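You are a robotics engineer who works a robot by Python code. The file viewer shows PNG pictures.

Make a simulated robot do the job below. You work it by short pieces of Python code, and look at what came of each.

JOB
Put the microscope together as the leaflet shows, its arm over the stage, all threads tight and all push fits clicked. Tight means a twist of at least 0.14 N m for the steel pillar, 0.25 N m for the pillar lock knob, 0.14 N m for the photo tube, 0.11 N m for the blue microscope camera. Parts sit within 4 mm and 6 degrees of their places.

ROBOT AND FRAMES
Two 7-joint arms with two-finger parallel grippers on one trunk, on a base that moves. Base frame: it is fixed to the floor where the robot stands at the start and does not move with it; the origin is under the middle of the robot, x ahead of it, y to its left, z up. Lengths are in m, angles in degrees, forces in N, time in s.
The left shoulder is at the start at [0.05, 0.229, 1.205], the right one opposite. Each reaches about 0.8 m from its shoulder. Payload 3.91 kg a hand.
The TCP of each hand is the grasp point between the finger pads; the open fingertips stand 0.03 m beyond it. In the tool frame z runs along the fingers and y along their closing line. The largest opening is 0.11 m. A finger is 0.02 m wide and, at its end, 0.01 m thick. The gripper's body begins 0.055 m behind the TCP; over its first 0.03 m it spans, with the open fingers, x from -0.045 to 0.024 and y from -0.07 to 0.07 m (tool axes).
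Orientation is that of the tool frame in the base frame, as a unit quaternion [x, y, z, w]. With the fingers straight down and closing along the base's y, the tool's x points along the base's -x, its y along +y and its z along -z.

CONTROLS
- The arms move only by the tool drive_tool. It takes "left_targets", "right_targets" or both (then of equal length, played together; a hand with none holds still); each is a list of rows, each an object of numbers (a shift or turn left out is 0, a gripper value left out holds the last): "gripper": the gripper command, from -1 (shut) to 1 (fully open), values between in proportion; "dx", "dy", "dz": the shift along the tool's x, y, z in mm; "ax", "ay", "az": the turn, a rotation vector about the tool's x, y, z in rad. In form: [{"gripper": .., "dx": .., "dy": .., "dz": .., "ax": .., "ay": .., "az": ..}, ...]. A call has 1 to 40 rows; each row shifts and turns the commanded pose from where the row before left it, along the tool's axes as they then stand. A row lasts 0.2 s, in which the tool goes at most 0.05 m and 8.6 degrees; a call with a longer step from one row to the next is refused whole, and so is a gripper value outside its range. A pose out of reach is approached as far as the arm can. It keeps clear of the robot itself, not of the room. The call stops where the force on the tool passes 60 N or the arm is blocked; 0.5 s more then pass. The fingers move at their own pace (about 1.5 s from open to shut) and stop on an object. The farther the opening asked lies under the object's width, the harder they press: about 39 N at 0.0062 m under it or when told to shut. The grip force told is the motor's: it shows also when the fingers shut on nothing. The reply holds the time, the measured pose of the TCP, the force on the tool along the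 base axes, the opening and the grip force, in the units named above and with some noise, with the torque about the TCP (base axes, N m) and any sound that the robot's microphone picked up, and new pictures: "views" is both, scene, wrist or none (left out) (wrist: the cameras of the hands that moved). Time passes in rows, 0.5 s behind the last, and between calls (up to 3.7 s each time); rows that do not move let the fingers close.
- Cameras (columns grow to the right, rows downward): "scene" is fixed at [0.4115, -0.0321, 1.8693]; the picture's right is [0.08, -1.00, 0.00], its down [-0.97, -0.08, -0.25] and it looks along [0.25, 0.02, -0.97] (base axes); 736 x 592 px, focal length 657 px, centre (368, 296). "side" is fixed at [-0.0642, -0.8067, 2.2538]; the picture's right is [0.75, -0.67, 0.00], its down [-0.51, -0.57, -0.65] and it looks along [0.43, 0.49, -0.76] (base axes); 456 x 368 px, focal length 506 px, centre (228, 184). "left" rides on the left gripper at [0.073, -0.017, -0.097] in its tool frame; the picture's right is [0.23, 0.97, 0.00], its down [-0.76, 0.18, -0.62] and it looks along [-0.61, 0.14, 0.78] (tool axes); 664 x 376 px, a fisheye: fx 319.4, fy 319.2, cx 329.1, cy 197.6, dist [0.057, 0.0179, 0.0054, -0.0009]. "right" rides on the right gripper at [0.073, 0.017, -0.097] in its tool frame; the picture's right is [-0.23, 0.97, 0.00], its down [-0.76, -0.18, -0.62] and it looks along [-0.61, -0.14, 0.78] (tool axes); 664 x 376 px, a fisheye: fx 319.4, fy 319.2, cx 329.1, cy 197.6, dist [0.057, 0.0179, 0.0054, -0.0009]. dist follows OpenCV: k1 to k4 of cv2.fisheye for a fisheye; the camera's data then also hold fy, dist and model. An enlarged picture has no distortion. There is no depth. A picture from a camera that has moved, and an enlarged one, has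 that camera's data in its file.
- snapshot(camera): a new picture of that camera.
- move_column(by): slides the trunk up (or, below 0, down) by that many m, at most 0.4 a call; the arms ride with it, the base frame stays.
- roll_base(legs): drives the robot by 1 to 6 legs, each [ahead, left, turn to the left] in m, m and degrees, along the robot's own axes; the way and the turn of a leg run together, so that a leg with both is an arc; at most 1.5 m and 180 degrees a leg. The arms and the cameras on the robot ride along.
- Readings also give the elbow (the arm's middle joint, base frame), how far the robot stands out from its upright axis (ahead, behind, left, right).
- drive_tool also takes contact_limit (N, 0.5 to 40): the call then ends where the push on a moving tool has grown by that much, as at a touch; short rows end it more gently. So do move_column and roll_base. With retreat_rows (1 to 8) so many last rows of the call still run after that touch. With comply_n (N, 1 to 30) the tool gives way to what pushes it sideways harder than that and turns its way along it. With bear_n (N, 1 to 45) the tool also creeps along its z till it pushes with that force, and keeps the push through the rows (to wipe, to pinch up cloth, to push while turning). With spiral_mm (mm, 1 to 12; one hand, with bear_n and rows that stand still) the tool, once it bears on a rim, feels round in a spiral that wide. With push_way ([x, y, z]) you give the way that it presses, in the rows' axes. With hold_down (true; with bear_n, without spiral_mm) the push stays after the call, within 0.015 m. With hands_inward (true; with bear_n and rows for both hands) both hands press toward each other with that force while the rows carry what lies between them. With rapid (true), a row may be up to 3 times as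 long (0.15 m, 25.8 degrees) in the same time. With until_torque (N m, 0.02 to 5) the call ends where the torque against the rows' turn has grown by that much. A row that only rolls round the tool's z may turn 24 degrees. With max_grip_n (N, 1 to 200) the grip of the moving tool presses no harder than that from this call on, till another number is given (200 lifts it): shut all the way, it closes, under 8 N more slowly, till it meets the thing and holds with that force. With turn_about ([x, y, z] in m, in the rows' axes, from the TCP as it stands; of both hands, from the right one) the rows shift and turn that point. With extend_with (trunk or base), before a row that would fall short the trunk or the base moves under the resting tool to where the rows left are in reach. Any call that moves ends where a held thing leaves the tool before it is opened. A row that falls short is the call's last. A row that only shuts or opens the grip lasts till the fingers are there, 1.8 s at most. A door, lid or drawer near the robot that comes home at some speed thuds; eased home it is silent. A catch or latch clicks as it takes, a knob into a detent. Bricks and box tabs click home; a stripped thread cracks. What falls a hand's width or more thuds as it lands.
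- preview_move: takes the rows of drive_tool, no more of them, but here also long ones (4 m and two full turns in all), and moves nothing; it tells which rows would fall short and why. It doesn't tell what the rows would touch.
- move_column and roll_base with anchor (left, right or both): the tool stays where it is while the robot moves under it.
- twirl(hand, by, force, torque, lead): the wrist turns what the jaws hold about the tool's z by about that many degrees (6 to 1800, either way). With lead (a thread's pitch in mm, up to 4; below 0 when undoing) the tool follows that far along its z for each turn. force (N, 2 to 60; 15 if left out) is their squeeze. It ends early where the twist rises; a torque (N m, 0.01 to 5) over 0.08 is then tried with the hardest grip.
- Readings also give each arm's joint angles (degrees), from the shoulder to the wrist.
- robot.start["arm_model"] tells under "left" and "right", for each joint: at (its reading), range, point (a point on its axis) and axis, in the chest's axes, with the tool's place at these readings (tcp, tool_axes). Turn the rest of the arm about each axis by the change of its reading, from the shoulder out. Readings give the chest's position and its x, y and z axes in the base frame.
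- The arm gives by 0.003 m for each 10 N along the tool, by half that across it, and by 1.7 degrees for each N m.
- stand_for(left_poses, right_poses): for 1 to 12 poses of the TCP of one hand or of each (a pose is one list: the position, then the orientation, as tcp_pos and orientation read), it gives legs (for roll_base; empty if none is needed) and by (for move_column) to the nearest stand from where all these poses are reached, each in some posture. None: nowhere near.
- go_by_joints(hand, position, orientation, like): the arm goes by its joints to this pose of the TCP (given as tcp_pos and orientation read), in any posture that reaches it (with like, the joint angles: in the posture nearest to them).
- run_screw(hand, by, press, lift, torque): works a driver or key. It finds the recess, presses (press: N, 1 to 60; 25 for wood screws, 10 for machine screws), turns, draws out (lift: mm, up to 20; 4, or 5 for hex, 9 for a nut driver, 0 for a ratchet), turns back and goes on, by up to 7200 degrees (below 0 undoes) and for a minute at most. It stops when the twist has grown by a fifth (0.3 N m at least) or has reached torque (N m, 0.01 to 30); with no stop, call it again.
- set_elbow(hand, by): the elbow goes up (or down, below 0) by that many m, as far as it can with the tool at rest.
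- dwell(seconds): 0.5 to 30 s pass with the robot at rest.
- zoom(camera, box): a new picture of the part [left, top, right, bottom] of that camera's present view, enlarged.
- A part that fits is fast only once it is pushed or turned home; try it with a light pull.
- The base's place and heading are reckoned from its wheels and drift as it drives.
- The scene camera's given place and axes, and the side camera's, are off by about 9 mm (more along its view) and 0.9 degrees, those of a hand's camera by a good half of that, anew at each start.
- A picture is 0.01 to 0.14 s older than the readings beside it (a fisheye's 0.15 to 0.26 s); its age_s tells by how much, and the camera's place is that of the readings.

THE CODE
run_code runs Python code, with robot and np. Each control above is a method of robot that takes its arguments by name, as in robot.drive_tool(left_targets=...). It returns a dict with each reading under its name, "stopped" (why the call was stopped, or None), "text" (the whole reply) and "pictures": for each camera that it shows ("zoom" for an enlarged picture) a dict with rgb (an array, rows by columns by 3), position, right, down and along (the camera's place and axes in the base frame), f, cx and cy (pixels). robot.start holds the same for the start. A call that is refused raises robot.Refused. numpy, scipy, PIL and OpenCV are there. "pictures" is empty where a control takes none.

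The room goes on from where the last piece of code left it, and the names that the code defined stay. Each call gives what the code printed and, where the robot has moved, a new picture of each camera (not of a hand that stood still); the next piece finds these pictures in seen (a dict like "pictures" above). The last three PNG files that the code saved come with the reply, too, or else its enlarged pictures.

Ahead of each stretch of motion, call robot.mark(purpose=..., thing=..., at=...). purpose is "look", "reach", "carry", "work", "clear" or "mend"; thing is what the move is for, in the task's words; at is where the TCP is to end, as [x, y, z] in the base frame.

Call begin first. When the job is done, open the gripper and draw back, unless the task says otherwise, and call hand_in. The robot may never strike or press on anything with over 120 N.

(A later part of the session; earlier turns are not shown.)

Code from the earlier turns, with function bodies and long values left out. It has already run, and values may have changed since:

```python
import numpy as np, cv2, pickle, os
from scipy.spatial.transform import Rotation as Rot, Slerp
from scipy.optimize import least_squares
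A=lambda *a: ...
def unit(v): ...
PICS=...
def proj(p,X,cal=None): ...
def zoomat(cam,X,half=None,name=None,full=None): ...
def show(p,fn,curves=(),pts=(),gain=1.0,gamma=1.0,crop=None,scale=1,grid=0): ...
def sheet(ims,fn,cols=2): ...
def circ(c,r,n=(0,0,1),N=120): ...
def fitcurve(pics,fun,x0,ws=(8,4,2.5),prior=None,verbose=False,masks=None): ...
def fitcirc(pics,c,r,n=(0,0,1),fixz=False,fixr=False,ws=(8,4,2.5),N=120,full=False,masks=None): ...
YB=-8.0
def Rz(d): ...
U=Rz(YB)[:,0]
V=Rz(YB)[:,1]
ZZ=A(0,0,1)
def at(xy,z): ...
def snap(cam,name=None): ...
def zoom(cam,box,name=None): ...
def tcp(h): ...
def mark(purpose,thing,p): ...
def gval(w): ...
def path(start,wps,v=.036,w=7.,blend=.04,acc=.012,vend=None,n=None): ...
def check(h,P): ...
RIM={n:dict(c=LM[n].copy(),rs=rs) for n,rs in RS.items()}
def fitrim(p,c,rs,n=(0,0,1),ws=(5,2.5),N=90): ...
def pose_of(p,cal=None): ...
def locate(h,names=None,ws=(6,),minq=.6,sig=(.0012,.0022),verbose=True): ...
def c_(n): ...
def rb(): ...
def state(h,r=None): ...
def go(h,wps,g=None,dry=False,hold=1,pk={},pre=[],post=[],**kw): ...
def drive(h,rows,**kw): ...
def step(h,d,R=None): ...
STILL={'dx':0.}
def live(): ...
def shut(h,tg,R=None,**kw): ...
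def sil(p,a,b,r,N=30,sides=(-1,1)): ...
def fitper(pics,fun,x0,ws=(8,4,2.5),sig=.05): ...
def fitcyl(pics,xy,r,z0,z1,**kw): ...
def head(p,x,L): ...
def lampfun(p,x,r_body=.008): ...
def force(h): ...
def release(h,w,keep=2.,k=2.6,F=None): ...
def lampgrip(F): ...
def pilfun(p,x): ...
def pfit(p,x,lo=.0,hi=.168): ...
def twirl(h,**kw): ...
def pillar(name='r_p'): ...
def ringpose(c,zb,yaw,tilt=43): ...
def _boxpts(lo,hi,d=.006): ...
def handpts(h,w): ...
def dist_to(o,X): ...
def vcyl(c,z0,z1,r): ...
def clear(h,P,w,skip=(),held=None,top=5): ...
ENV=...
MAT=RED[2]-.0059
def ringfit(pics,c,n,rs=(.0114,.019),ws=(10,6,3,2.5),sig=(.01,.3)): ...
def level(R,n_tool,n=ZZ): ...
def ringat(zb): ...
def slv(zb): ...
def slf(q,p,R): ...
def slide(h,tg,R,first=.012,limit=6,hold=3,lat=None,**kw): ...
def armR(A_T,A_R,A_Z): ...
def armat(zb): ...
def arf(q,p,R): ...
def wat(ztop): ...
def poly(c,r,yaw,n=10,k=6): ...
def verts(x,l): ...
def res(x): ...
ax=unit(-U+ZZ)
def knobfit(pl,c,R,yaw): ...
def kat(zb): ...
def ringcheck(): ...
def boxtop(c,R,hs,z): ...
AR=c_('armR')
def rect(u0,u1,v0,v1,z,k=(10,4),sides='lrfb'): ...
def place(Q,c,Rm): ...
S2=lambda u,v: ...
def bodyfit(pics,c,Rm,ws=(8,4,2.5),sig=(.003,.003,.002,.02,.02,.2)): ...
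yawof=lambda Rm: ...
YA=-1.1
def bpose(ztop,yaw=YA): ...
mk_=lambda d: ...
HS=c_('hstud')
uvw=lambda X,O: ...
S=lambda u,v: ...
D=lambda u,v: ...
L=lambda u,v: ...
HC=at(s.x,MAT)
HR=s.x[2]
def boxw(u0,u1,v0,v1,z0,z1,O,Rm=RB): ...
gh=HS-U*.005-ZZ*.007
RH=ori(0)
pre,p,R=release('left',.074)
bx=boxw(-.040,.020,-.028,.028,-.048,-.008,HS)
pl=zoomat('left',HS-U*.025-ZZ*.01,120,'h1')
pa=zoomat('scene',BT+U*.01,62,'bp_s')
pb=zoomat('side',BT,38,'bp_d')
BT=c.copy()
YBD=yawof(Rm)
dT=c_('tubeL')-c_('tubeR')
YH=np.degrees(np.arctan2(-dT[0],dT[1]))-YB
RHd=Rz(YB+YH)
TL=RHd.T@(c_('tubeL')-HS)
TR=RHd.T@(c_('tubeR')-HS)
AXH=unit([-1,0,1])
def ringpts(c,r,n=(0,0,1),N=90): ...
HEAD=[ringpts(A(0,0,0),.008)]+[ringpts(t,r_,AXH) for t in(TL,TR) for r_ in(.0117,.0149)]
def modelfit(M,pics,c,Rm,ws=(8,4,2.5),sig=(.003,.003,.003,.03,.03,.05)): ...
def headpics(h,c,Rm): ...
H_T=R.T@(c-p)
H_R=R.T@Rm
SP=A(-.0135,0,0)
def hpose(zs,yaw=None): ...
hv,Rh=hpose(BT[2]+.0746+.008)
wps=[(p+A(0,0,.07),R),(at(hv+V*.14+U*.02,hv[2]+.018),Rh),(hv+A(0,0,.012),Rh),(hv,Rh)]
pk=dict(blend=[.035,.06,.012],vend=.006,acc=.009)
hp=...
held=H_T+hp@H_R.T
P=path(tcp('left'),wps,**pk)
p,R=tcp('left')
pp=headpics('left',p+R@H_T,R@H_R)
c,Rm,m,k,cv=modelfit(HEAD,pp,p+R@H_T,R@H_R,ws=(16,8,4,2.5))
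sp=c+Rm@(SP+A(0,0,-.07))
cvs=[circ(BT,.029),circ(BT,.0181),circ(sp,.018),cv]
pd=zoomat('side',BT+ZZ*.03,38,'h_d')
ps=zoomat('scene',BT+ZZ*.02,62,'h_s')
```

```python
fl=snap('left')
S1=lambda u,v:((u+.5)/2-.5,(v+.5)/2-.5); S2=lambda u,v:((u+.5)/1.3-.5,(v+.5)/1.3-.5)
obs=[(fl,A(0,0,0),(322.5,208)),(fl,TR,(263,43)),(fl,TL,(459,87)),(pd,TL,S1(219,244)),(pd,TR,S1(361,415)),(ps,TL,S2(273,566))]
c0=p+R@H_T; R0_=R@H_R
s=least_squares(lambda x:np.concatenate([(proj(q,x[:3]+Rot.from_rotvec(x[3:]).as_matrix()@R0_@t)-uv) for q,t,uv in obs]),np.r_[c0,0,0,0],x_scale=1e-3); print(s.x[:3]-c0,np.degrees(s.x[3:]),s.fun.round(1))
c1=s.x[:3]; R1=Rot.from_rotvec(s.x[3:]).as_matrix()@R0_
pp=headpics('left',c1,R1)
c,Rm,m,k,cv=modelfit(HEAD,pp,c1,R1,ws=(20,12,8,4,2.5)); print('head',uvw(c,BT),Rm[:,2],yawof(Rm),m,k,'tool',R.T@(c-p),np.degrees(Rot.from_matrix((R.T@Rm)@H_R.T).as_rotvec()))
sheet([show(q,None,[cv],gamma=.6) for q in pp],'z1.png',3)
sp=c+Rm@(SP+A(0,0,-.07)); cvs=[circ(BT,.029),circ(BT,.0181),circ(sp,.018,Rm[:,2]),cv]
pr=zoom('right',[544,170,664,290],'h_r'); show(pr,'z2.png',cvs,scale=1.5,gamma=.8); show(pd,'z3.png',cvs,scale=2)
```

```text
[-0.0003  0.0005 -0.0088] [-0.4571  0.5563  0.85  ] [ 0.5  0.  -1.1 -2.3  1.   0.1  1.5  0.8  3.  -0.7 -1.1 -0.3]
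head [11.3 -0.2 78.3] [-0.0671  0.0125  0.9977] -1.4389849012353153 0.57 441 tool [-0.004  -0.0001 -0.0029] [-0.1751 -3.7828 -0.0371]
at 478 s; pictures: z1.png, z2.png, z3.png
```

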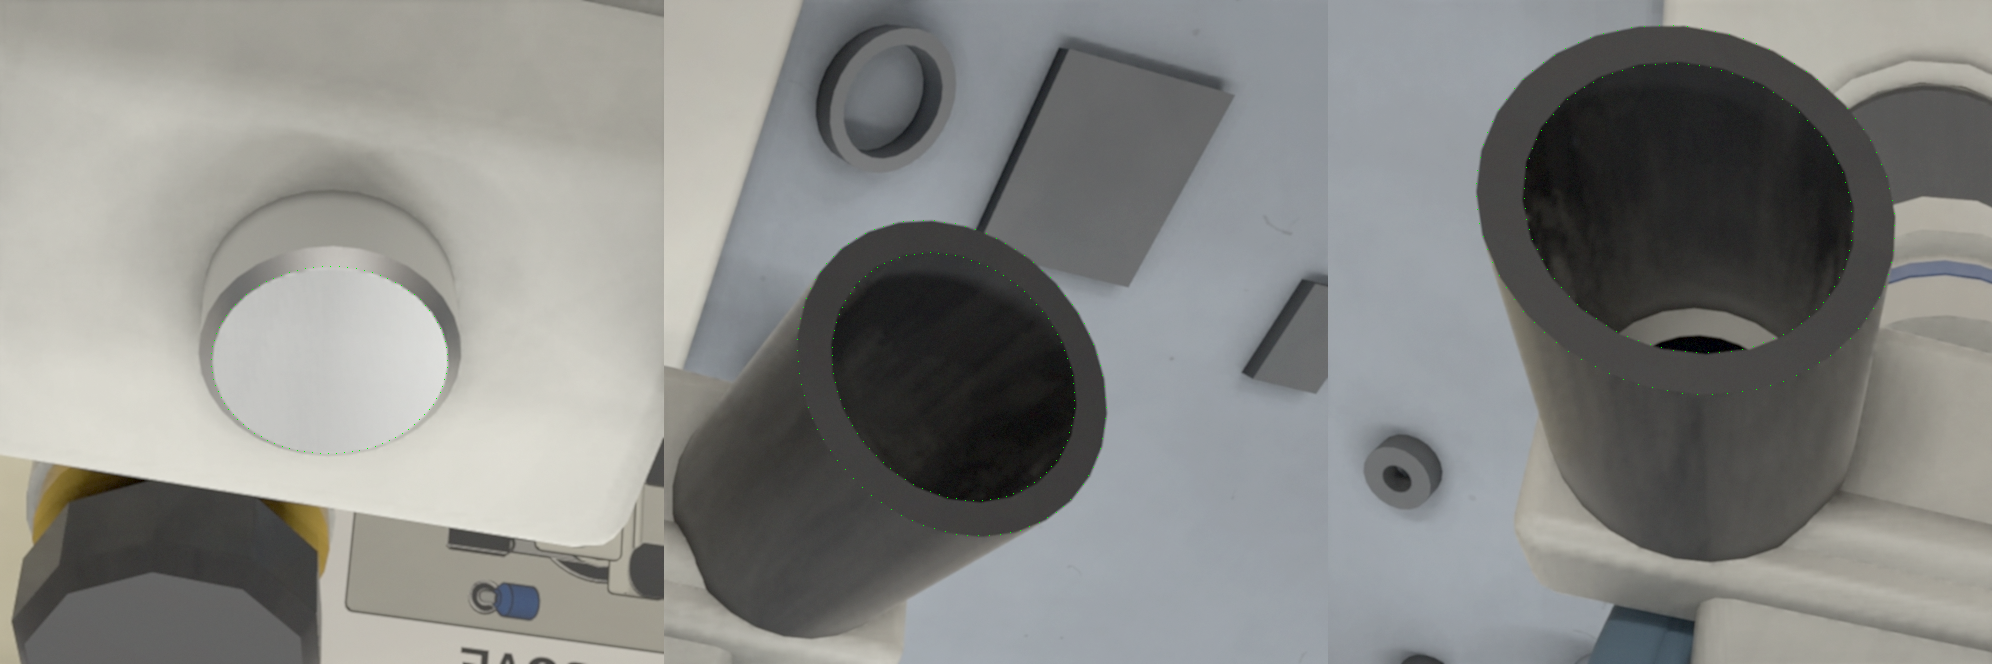

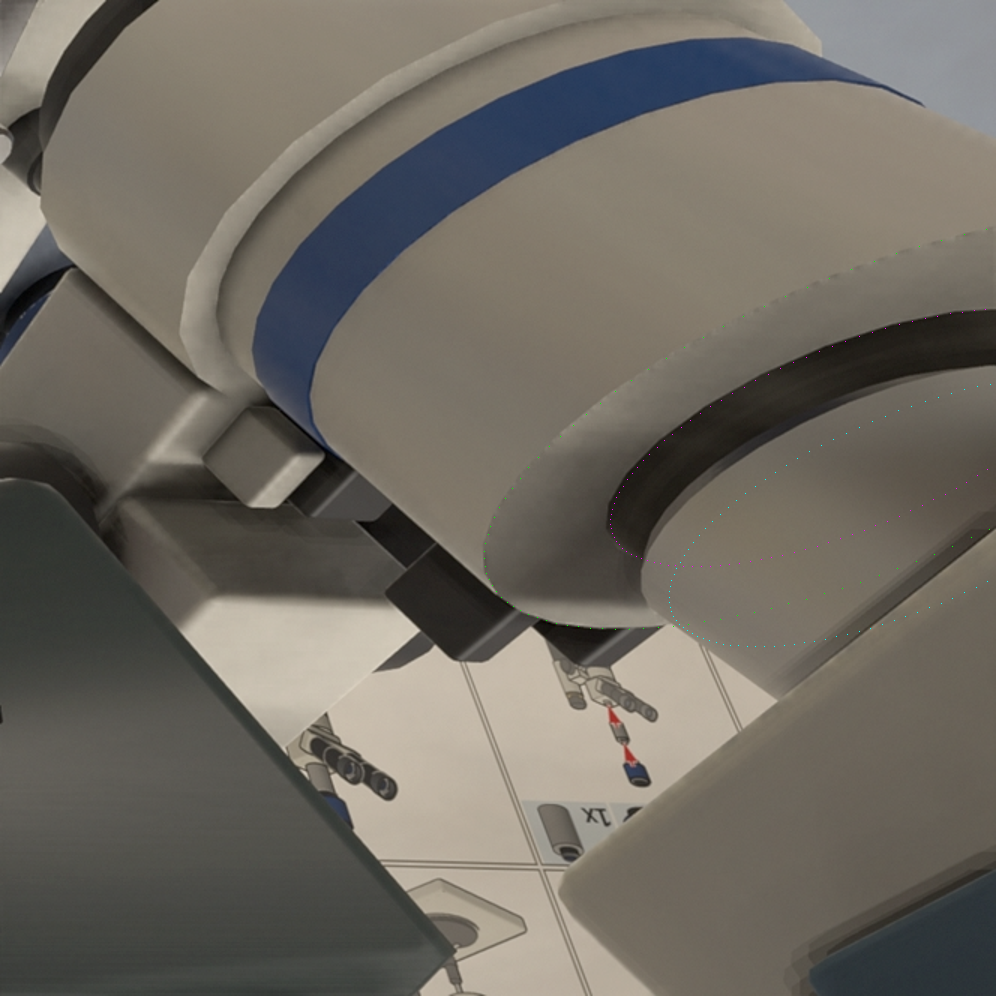

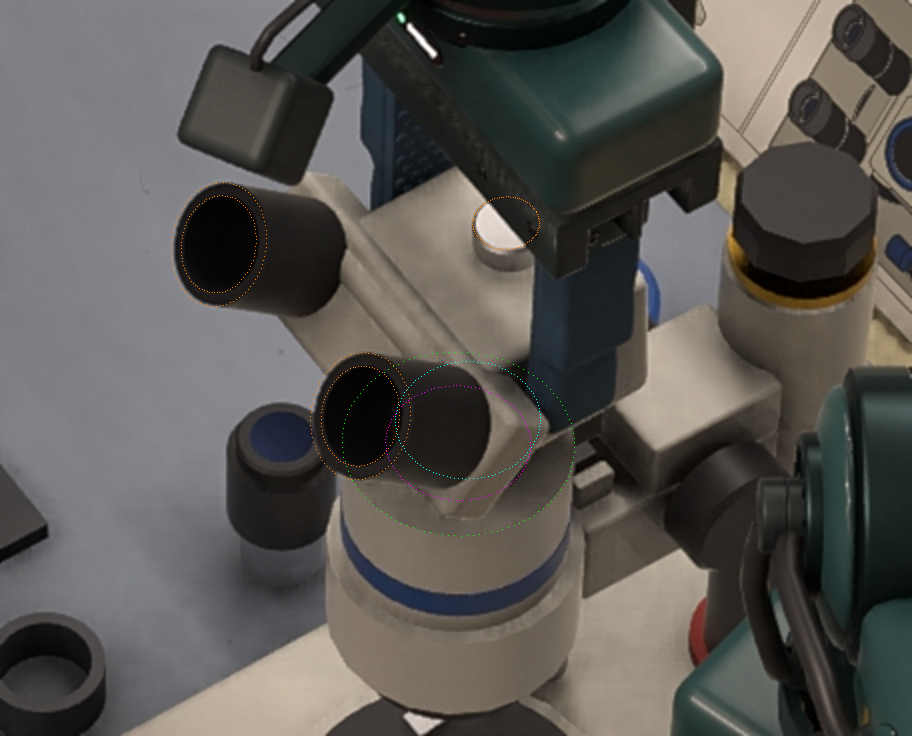

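```python
o=locate('right',[n for n in live()],ws=(8,))
pr=zoom('right',[584,190,664,270],'h_r2')
print('body rim in right cam',uvw(fitrim(pr,BT,[.0181,.029],ws=(5,2.5))[0],BT))
def spig(p_,x):
    f=c+Rm@A(x[0],x[3],x[1]); P,T=ringpts(f,x[2],Rm[:,2],160); t=pose_of(p_)[0]; mk=((P-f)@(t-f))>0
    a,b=sil(p_,f+Rm[:,2]*.002,f+Rm[:,2]*.012,x[2],N=25)
    return np.r_[P[mk],a],np.r_[T[mk],b]
# manual points in the first enlarged picture
pr1=PICS['h_r']; S3=lambda u,v:((u+.5)/1.5-.5,(v+.5)/1.5-.5)
arc=[S3(*x) for x in((642,580),(648,552),(668,520),(700,488),(760,442),(820,408),(880,385),(940,372),(990,368))]; edge=[S3(*x) for x in((665,620),(720,659),(770,693))]
def res(x):
    f=c+Rm@A(x[0],x[3],x[1]); C=proj(pr1,circ(f,x[2],Rm[:,2],2000)); r=[np.linalg.norm(C-uv,axis=1).min() for uv in arc]
    Sx=proj(pr1,sil(pr1,f,f+Rm[:,2]*.025,x[2],N=600)[0]); r+=[np.linalg.norm(Sx-uv,axis=1).min() for uv in edge]
    return r+[(x[2]-.0179)/.0002,x[3]/.0002]
s=least_squares(res,[-.013,-.072,.0179,0],x_scale=1e-3,diff_step=None,method='trf',jac='3-point'); print(s.x*1000,np.round(s.fun,1))
xs=s.x; f=c+Rm@A(xs[0],xs[3],xs[1]); print('foot',uvw(f,BT))
show(pr,'z1.png',[circ(BT,.029),circ(BT,.0181),circ(f,xs[2],Rm[:,2]),sil(pr,f,f+Rm[:,2]*.025,xs[2])[0]],scale=1.5,gamma=.9)
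ph=zoomat('left',HC+ZZ*.02,56,'hold_l'); show(ph,'z2.png',[circ(HC,HR),circ(HC+ZZ*.026,HR)],gamma=.6,scale=1.3)
```

```text
located right by ['cupA', 'cupB', 'knobCL', 'knobCR', 'clip1h', 'clip2h'] res mm [0.1  0.19 0.22 0.25 0.85 0.16] tcp [ 0.5607 -0.3399  1.0496] shift [-0.8 -1.1  0. ] rot [0.13 0.01 0.  ]
body rim in right cam [-0.7 -1.   0. ]
[-13.4893 -72.9177  17.9248  -0.0046] [ 1.6  1.2  0.6  0.5  1.3  2.8  2.2  0.2  2.7  1.5  1.   0.3  0.1 -0. ]
foot [ 2.8 -0.1  4.7]
at 478 s; pictures: z1.png, z2.png
```

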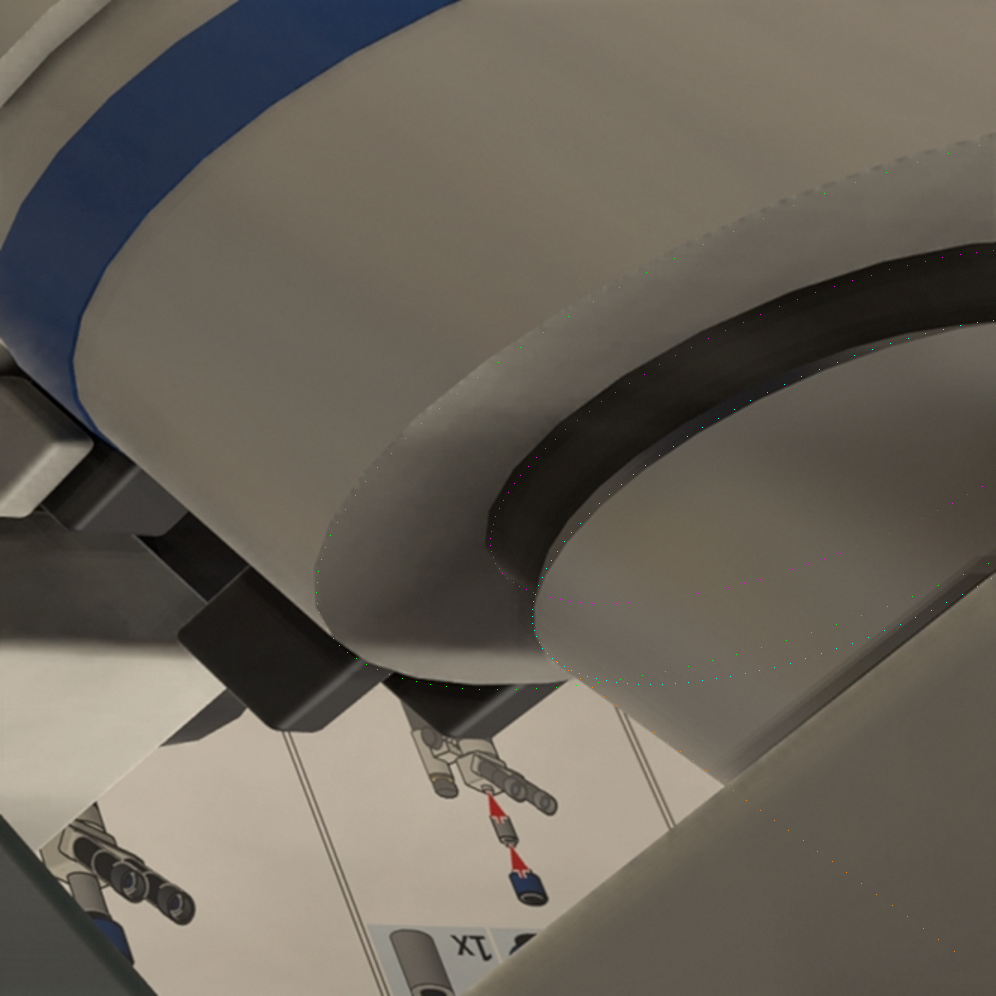

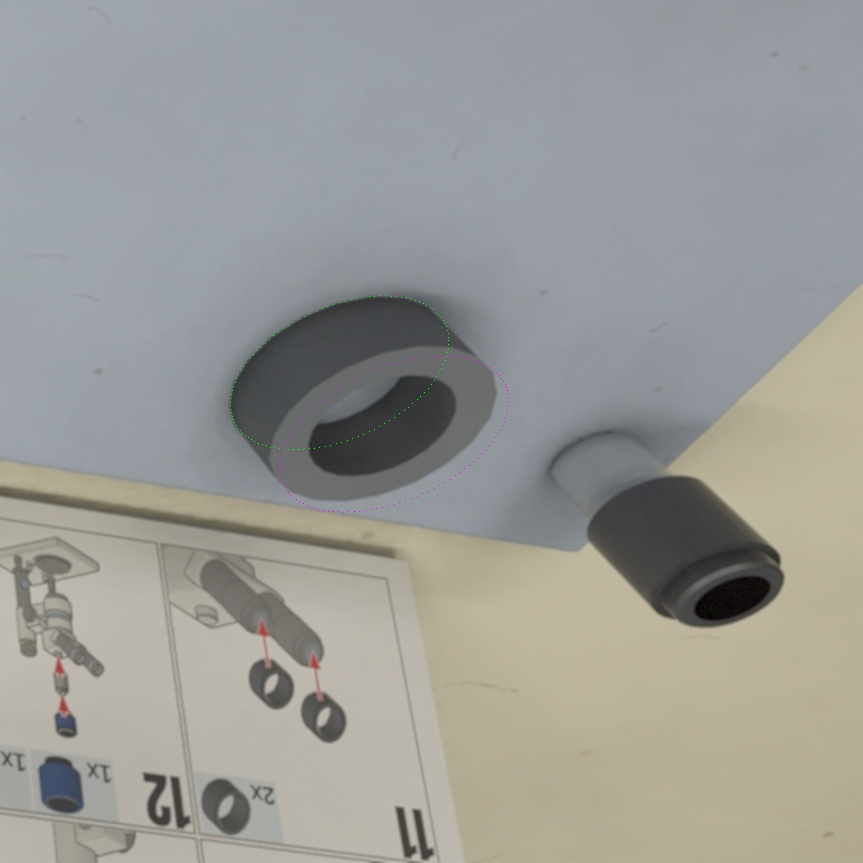

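```python
p,R=tcp('left'); H_T=R.T@(c-p); H_R=R.T@Rm
zt=H_R[:,2].copy(); print(zt); zt[1]=.005; H_R=level(H_R,A(0,0,1),unit(zt)); H_T=R.T@(c+Rm@A(-.0135,0,-.02)-p)-H_R@A(-.0135,0,-.02)
SP=A(-.0135,0,0)
hv,Rh=hpose(BT[2]+.0746+.003)
print((hv-p)*1000,np.degrees(Rot.from_matrix(Rh@R.T).as_rotvec()))
r=go('left',[(hv,Rh)],hold=4,pk=dict(v=.004,w=2,acc=.004))
o=locate('left',[n for n in live() if n!='bodyP'],ws=(8,))
p,R=tcp('left'); pp=headpics('left',p+R@H_T,R@H_R)
c,Rm,m,k,cv=modelfit(HEAD,pp,p+R@H_T,R@H_R,ws=(20,12,8,4,2.5)); print('head',uvw(c,BT),Rm[:,2],yawof(Rm),m,k,'tool',R.T@(c-p),np.degrees(Rot.from_matrix((R.T@Rm)@H_R.T).as_rotvec()))
f=c+Rm@A(-.0135,0,-.073); print('foot',uvw(f,BT))
pr=zoom('right',[584,190,664,270],'h_r2')
show(pr,'z1.png',[circ(BT,.029),circ(BT,.0181),circ(f,.0179,Rm[:,2]),sil(pr,f,f+Rm[:,2]*.025,.0179)[0]],scale=1.5,gamma=.9)
pd=zoomat('side',BT+ZZ*.03,38,'h_d'); show(pd,'z2.png',[circ(BT,.029),cv],scale=2)
```

```text
[ 0.0659  0.0033 -0.9978]
[ 1.9888 -0.3876 -0.4483] [0.807  3.8299 0.1671]
t=479.3 left p=[ 0.6123 -0.1499  1.1209] raw-p=[0.4 0.3 0.2] rd-p=[0.5 1.4 0.4] z=[-0.059  0.014 -0.998] F=[-0.2, 0.9, -3.8] T=[-0.02, -0.05, 0.03] open=0.0577 grip=38.7 q=[101, 1, -84, 79, -77, 99, -102] {'mean force': [-0.17, 0.21, -3.86]}
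located left by ['cupA', 'clip2h'] res mm [0.01 0.01] tcp [ 0.6129 -0.1499  1.1206] shift [ 0.1 -0.3 -0.5] rot [-0.01 -0.   -0.06]
head [14.1 -0.2 77.6] [-0.0078  0.0017  1.    ] -1.4309132734113703 0.57 449 tool [-0.0039 -0.0001 -0.003 ] [-0.0606 -0.1006  0.0019]
foot [1.2 0.1 4.5]
at 479 s; pictures: scene, left, side, z1.png, z2.png
```

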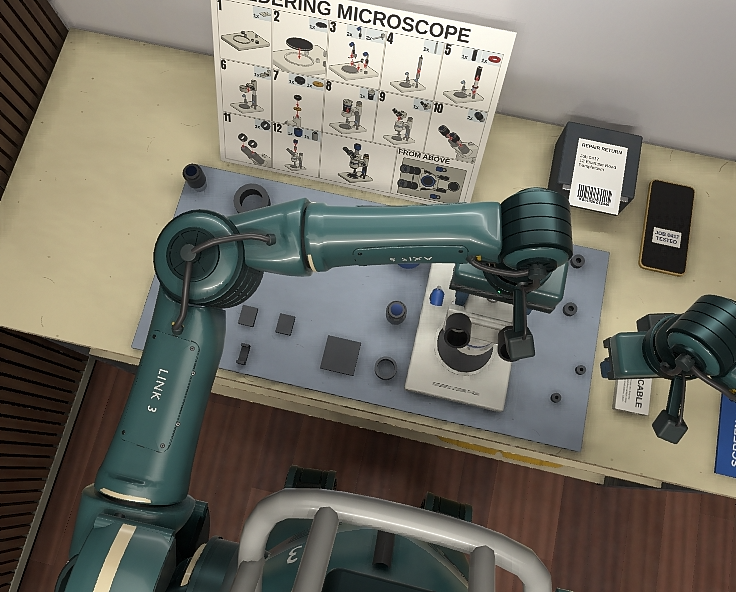

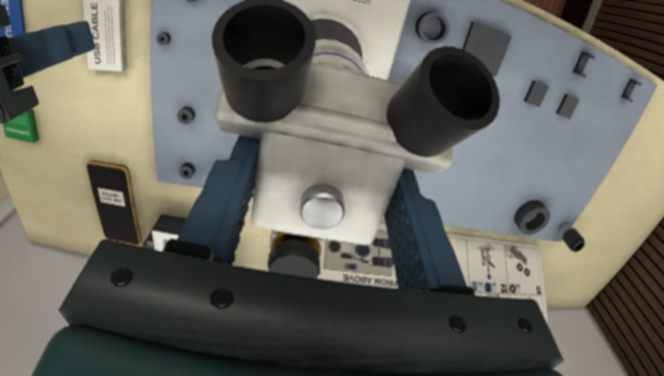

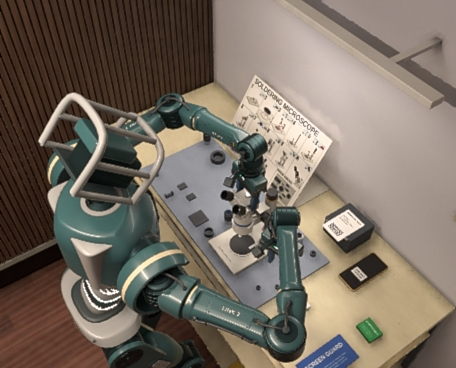

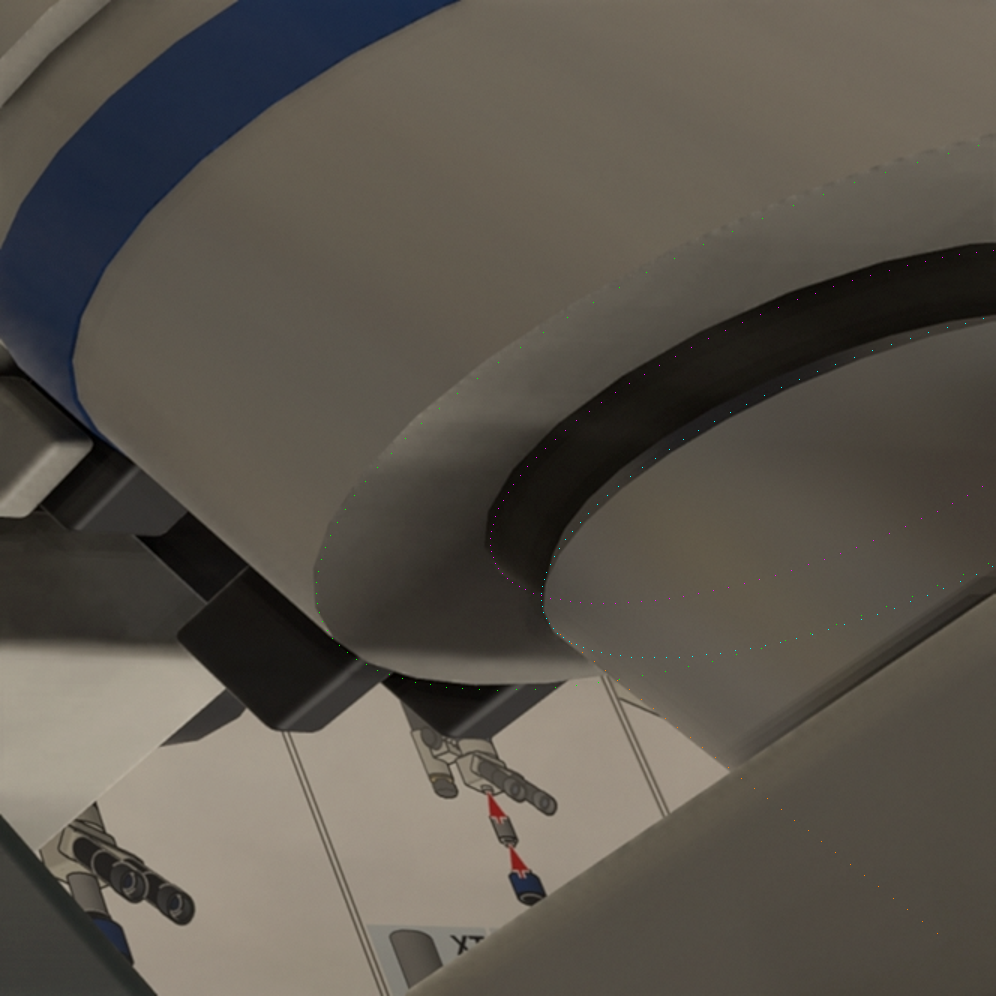

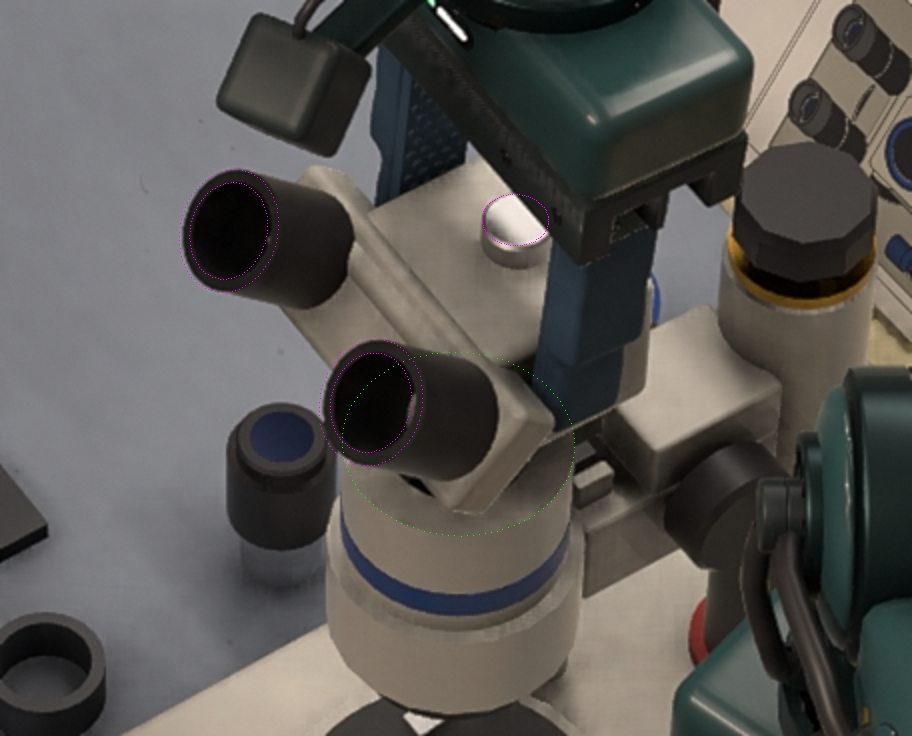

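```python
H_T=R.T@(c-p); H_R=R.T@Rm
Rm_t=level(Rz(YB+YBD+.1),A(0,0,1),unit([-.002,0,1])); Rh=Rm_t@H_R.T
seat=BT+U*.0001-Rm_t@A(-.0135,0,-.048)-Rh@H_T
dn=-Rm_t[:,2]; D_=(seat-p)@dn*1000-1.0; lat=(seat-p)-dn*((seat-p)@dn); print(D_,lat*1000)
dt=Rh.T@dn; mk_=lambda d:dict(dx=dt[0]*d,dy=dt[1]*d,dz=dt[2]*d)
rows=[step('left',lat+dn*.001,Rh),STILL]+[mk_(2.)]*4+[mk_((D_-8)/7)]*7+[mk_(2.1)]*3+[STILL]*3
r=drive('left',rows,contact_limit=15); print({k:v for k,v in r.items() if not k.startswith(('left','right','chest','pictures','text','robot','stands','trunk'))})
o=locate('left',[n for n in live() if n!='bodyP'],ws=(8,))
p,R=tcp('left'); pp=headpics('left',p+R@H_T,R@H_R)
c,Rm,m,k,cv=modelfit(HEAD,pp,p+R@H_T,R@H_R,ws=(20,12,8,4,2.5)); print('head',uvw(c,BT),Rm[:,2],yawof(Rm),m,k,'tool',R.T@(c-p),np.degrees(Rot.from_matrix((R.T@Rm)@H_R.T).as_rotvec()))
pr=zoom('right',[564,170,664,270],'h_r2')
show(pr,'z1.png',[circ(BT,.029)],scale=1.5,gamma=.9)
pd=zoomat('side',BT+ZZ*.02,38,'h_d'); show(pd,'z2.png',[circ(BT,.029),cv],scale=2)
```

```text
28.50329863656281 [-0.6744 -0.0666 -0.0013]
   STOP: stopped in row 16 (left hand): the force on the tool changed by as much as was asked; the commanded pose now lies on the row's line, as far along as the tool got {}
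t=483.0 left p=[ 0.6121 -0.1508  1.0945] raw-p=[ 0. -0.  0.] rd-p=[0.1 1.  1.8] z=[-0.066  0.014 -0.998] F=[-0.2, -0.1, -2.9] T=[-0.07, -0.04, -0.01] open=0.0577 grip=39.0 q=[99, 1, -86, 80, -78, 97, -102] 
{'stopped': "stopped in row 16 (left hand): the force on the tool changed by as much as was asked; the commanded pose now lies on the row's line, as far along as the tool got", 'time_s': 483.0, 'stops so far': 1, 'stopped in row 16 (left hand)': "the force on the tool changed by as much as was asked; the commanded pose now lies on the row's line, as far along as the tool got"}
located left by ['cupA', 'clip2h'] res mm [0.04 0.01] tcp [ 0.6117 -0.1494  1.0958] shift [-0.4  1.5  1.3] rot [0.06 0.02 0.01]
head [12.9  0.3 52.5] [ 0.0019 -0.0026  1.    ] -0.8345717710173908 0.57 449 tool [-0.0039 -0.0001 -0.0028] [-0.0756  0.1175 -0.0219]
at 483 s; pictures: scene, left, side, z1.png, z2.png
```

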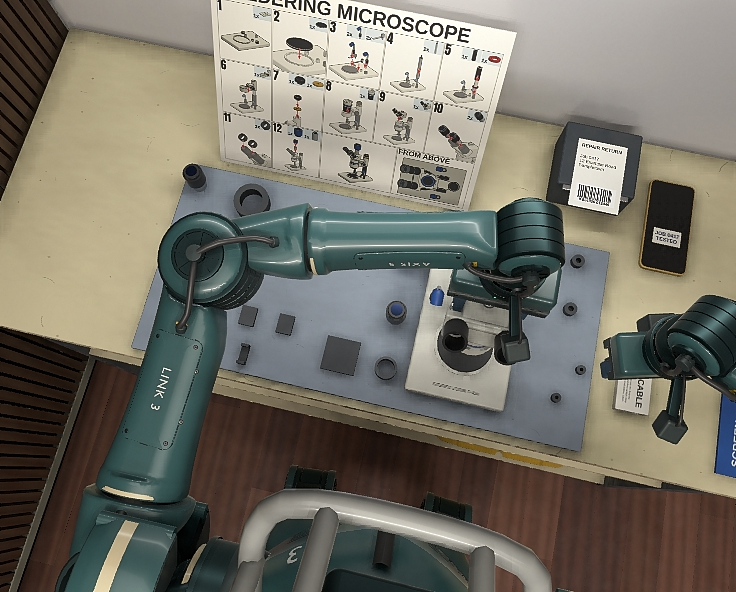

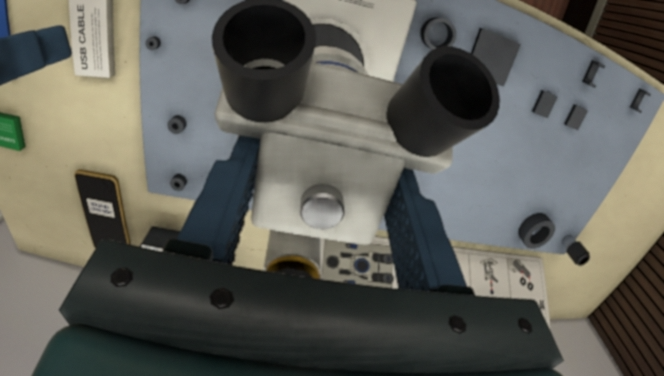

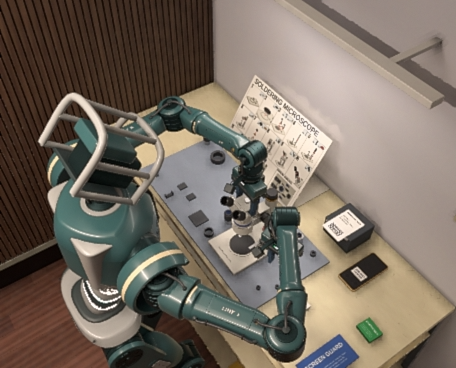

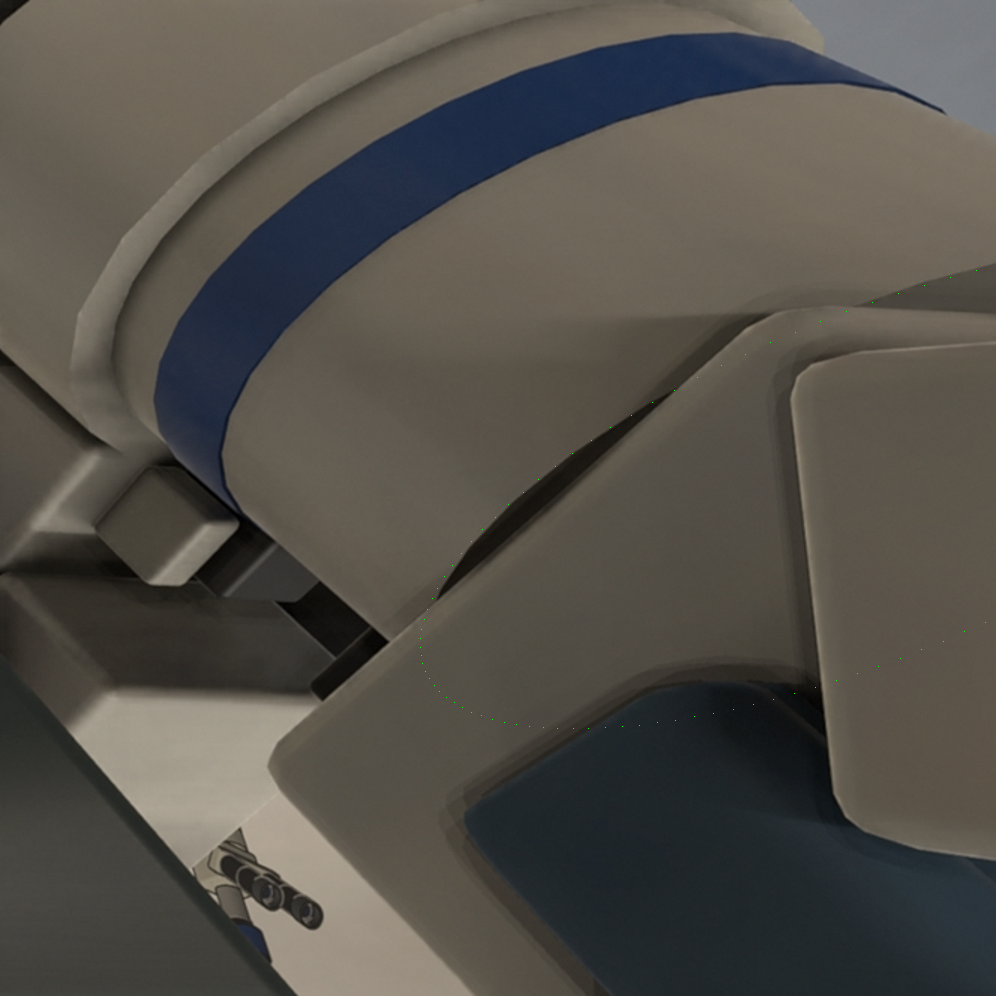

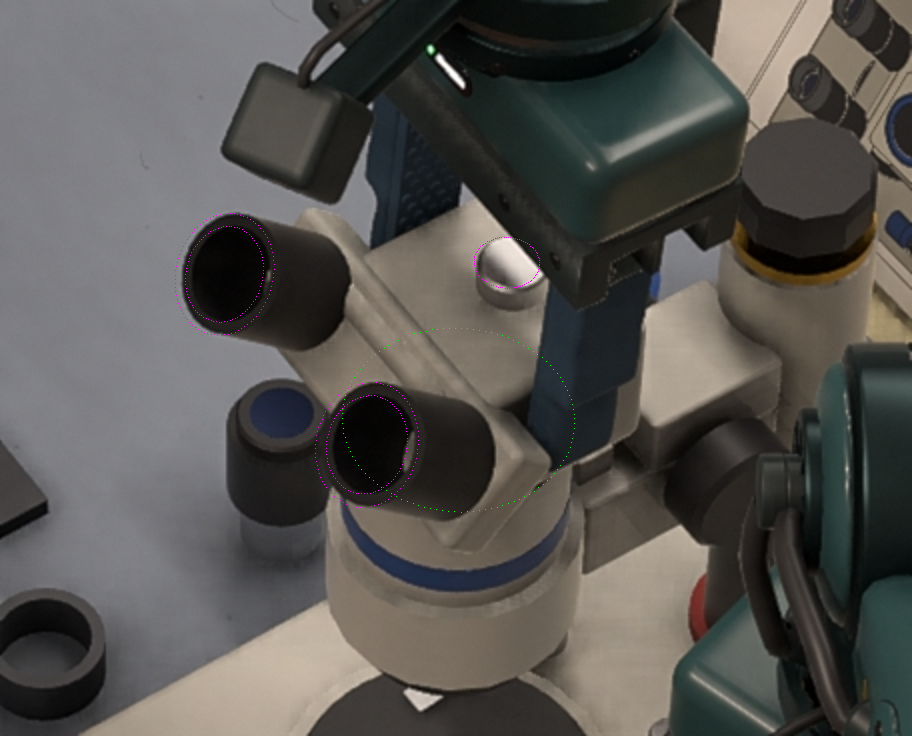

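```python
state('left')
ph=zoomat('left',HC+ZZ*.02,56,'hold_l'); pq=zoomat('scene',HC+ZZ*.02,62); pw=zoomat('side',HC+ZZ*.02,38)
print('holder top',fitcirc([ph,pw],HC+ZZ*.021,.0284,ws=(10,6,3,2.5)),'MAT',MAT,'stud-holder',HS[2])
print('holder bore',fitcirc([ph,pw],HC+ZZ*.021,.0185,ws=(10,6,3,2.5)))
# the box's lower edges, seen while the head stood in its holder and now
def lowedge(p_,O,Rm_,zb,rr=.003,side='r'):
    a,b=(A(-.035,-.029+rr,zb+rr),A(.012,-.029+rr,zb+rr)) if side=='r' else (A(-.0455+rr,-.012,zb+rr),A(-.0455+rr,.012,zb+rr))
    return sil(p_,O+Rm_@a,O+Rm_@b,rr,N=40)[0]
pr=zoom('right',[564,170,664,270],'h_r2')
show(pr,'z1.png',[circ(BT,.029)]+[lowedge(pr,c,Rm,zb) for zb in(-.048,-.050,-.052,-.054)],scale=1.5,gamma=.9)
show('hl','z2.png',[circ(HC+ZZ*.021,HR)]+[lowedge(PICS['hl'],HS,RHd,zb) for zb in(-.048,-.050,-.052,-.054)],crop=(80,140,340,400),scale=4,gamma=.6)
```

```text
t=483.0 left p=[ 0.6117 -0.1494  1.0958] raw-p=[ 0.4 -1.5 -1.3] rd-p=[ 0.5 -0.5  0.5] z=[-0.066  0.015 -0.998] F=[-0.2, -0.1, -2.9] T=[-0.07, -0.04, -0.01] open=0.0577 grip=39.0 q=[99, 1, -86, 80, -78, 97, -102] {'mean force': [-0.17, 0.21, -3.86]}
holder top (array([0.8089, 0.2021, 0.8817]), np.float64(0.02824), 0.29, 244) MAT 0.8601549672496318 stud-holder 0.934800373240491
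holder bore (array([0.8089, 0.2021, 0.8818]), np.float64(0.0183), 0.26, 233)
at 483 s; pictures: z1.png, z2.png
```

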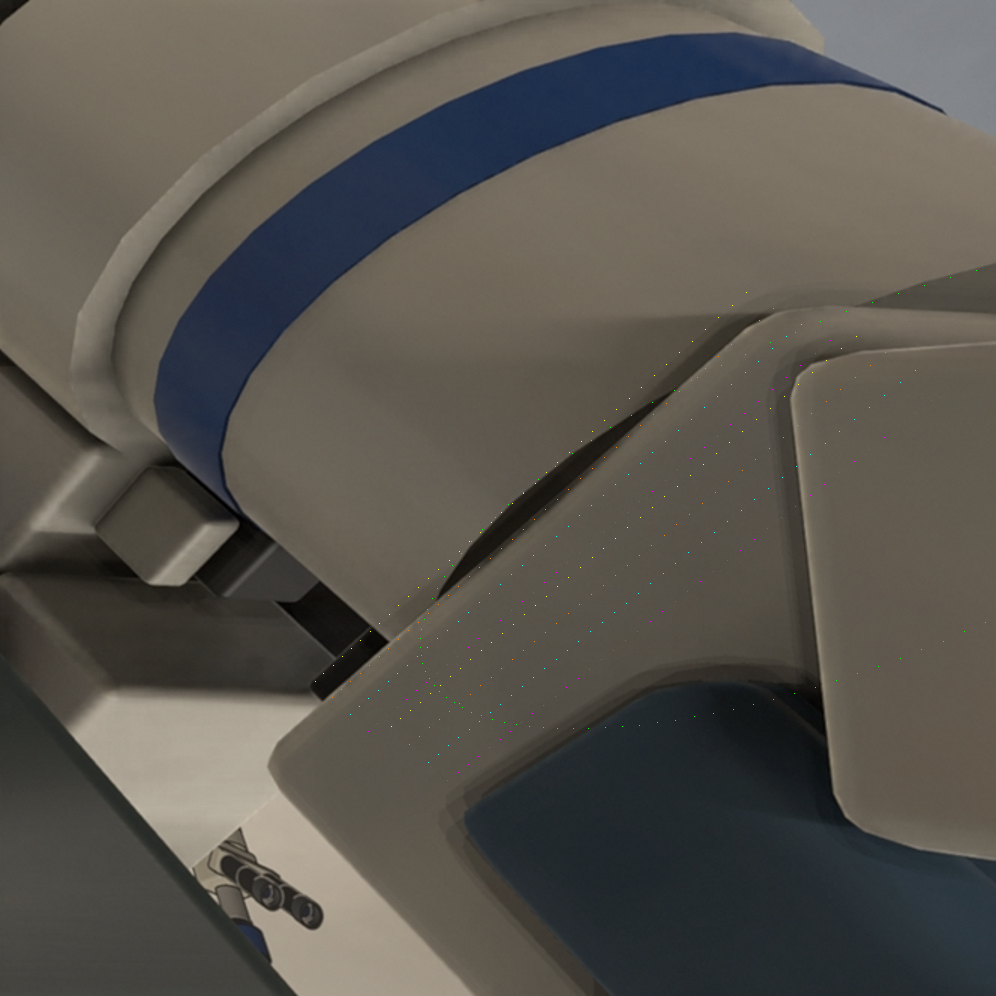

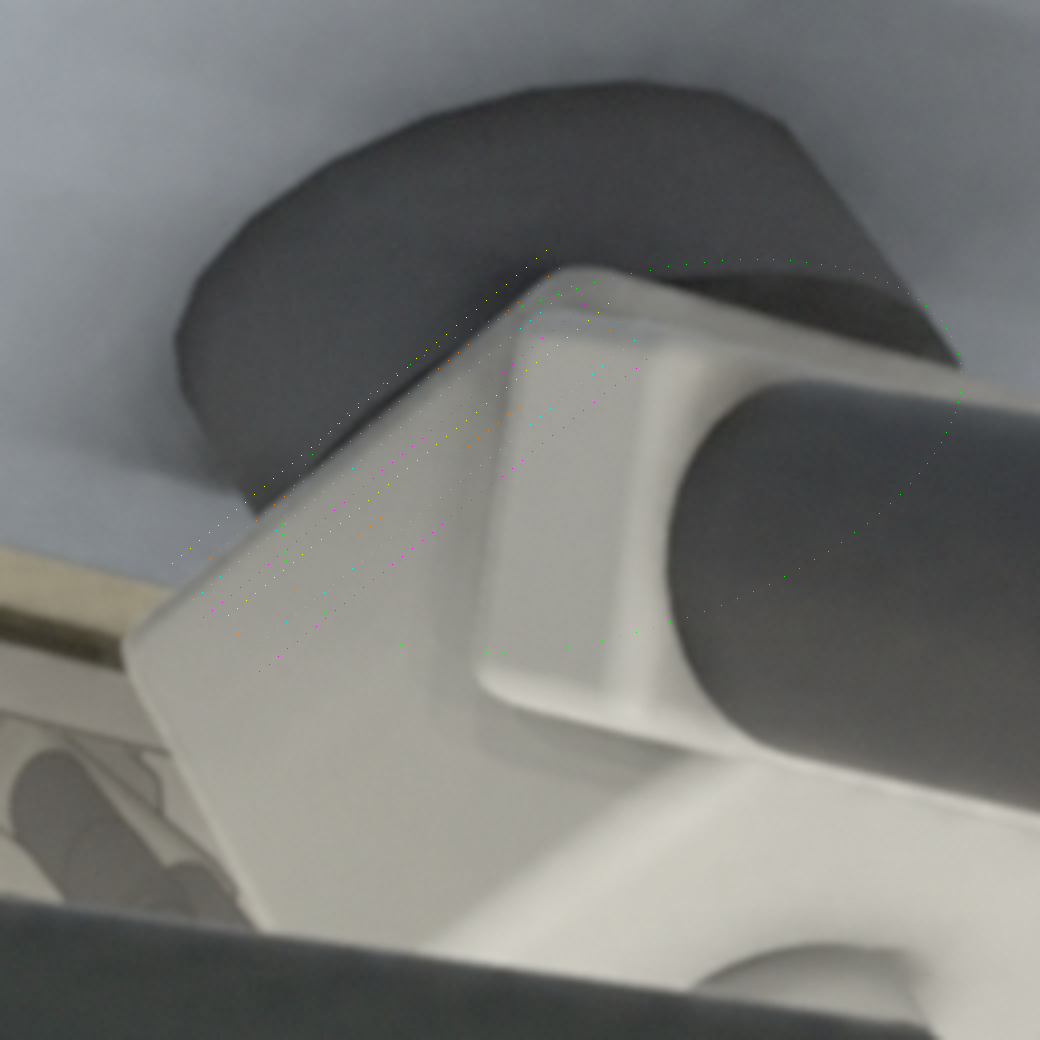

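```python
p,R=tcp('left'); dt=R.T@(-ZZ); mk_=lambda d:dict(dx=dt[0]*d,dy=dt[1]*d,dz=dt[2]*d)
mark('work','head',p-A(0,0,.001))
r=drive('left',[mk_(2.2)]*5+[STILL]*3,contact_limit=30); print({k:v for k,v in r.items() if not k.startswith(('left','right','chest','pictures','text','robot','stands','trunk'))})
o=locate('left',[n for n in live() if n!='bodyP'],ws=(8,))
p,R=tcp('left'); pp=headpics('left',p+R@H_T,R@H_R)
c,Rm,m,k,cv=modelfit(HEAD,pp,p+R@H_T,R@H_R,ws=(20,12,8,4,2.5)); print('head',uvw(c,BT),Rm[:,2],yawof(Rm),m,k,'tool',R.T@(c-p),np.degrees(Rot.from_matrix((R.T@Rm)@H_R.T).as_rotvec()))
pr=zoom('right',[564,170,664,270],'h_r3')
show(pr,'z1.png',[circ(BT,.029)],scale=1.5,gamma=.9)
```

```text
t=484.7 left p=[ 0.6118 -0.1497  1.0946] raw-p=[ 0. -0.  0.] rd-p=[-0.2 -0.   0.8] z=[-0.061  0.01  -0.998] F=[1.0, -0.2, 19.4] T=[-0.01, -0.16, -0.01] open=0.0576 grip=39.5 q=[99, 1, -86, 80, -78, 97, -102] {'mean force': [0.79, -0.45, 20.15]}
{'stopped': None, 'time_s': 484.7, 'stops so far': 1}
located left by ['cupA', 'clip2h'] res mm [0.03 0.02] tcp [ 0.6116 -0.1496  1.0953] shift [-0.2  0.1  0.8] rot [ 0.02  0.01 -0.09]
head [12.9  0.  52.2] [-0.0031  0.0024  1.    ] -0.8113800209514235 0.56 444 tool [-0.0039 -0.0001 -0.0029] [-0.0505  0.1191 -0.0179]
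at 485 s; pictures: scene, side, z1.png
```

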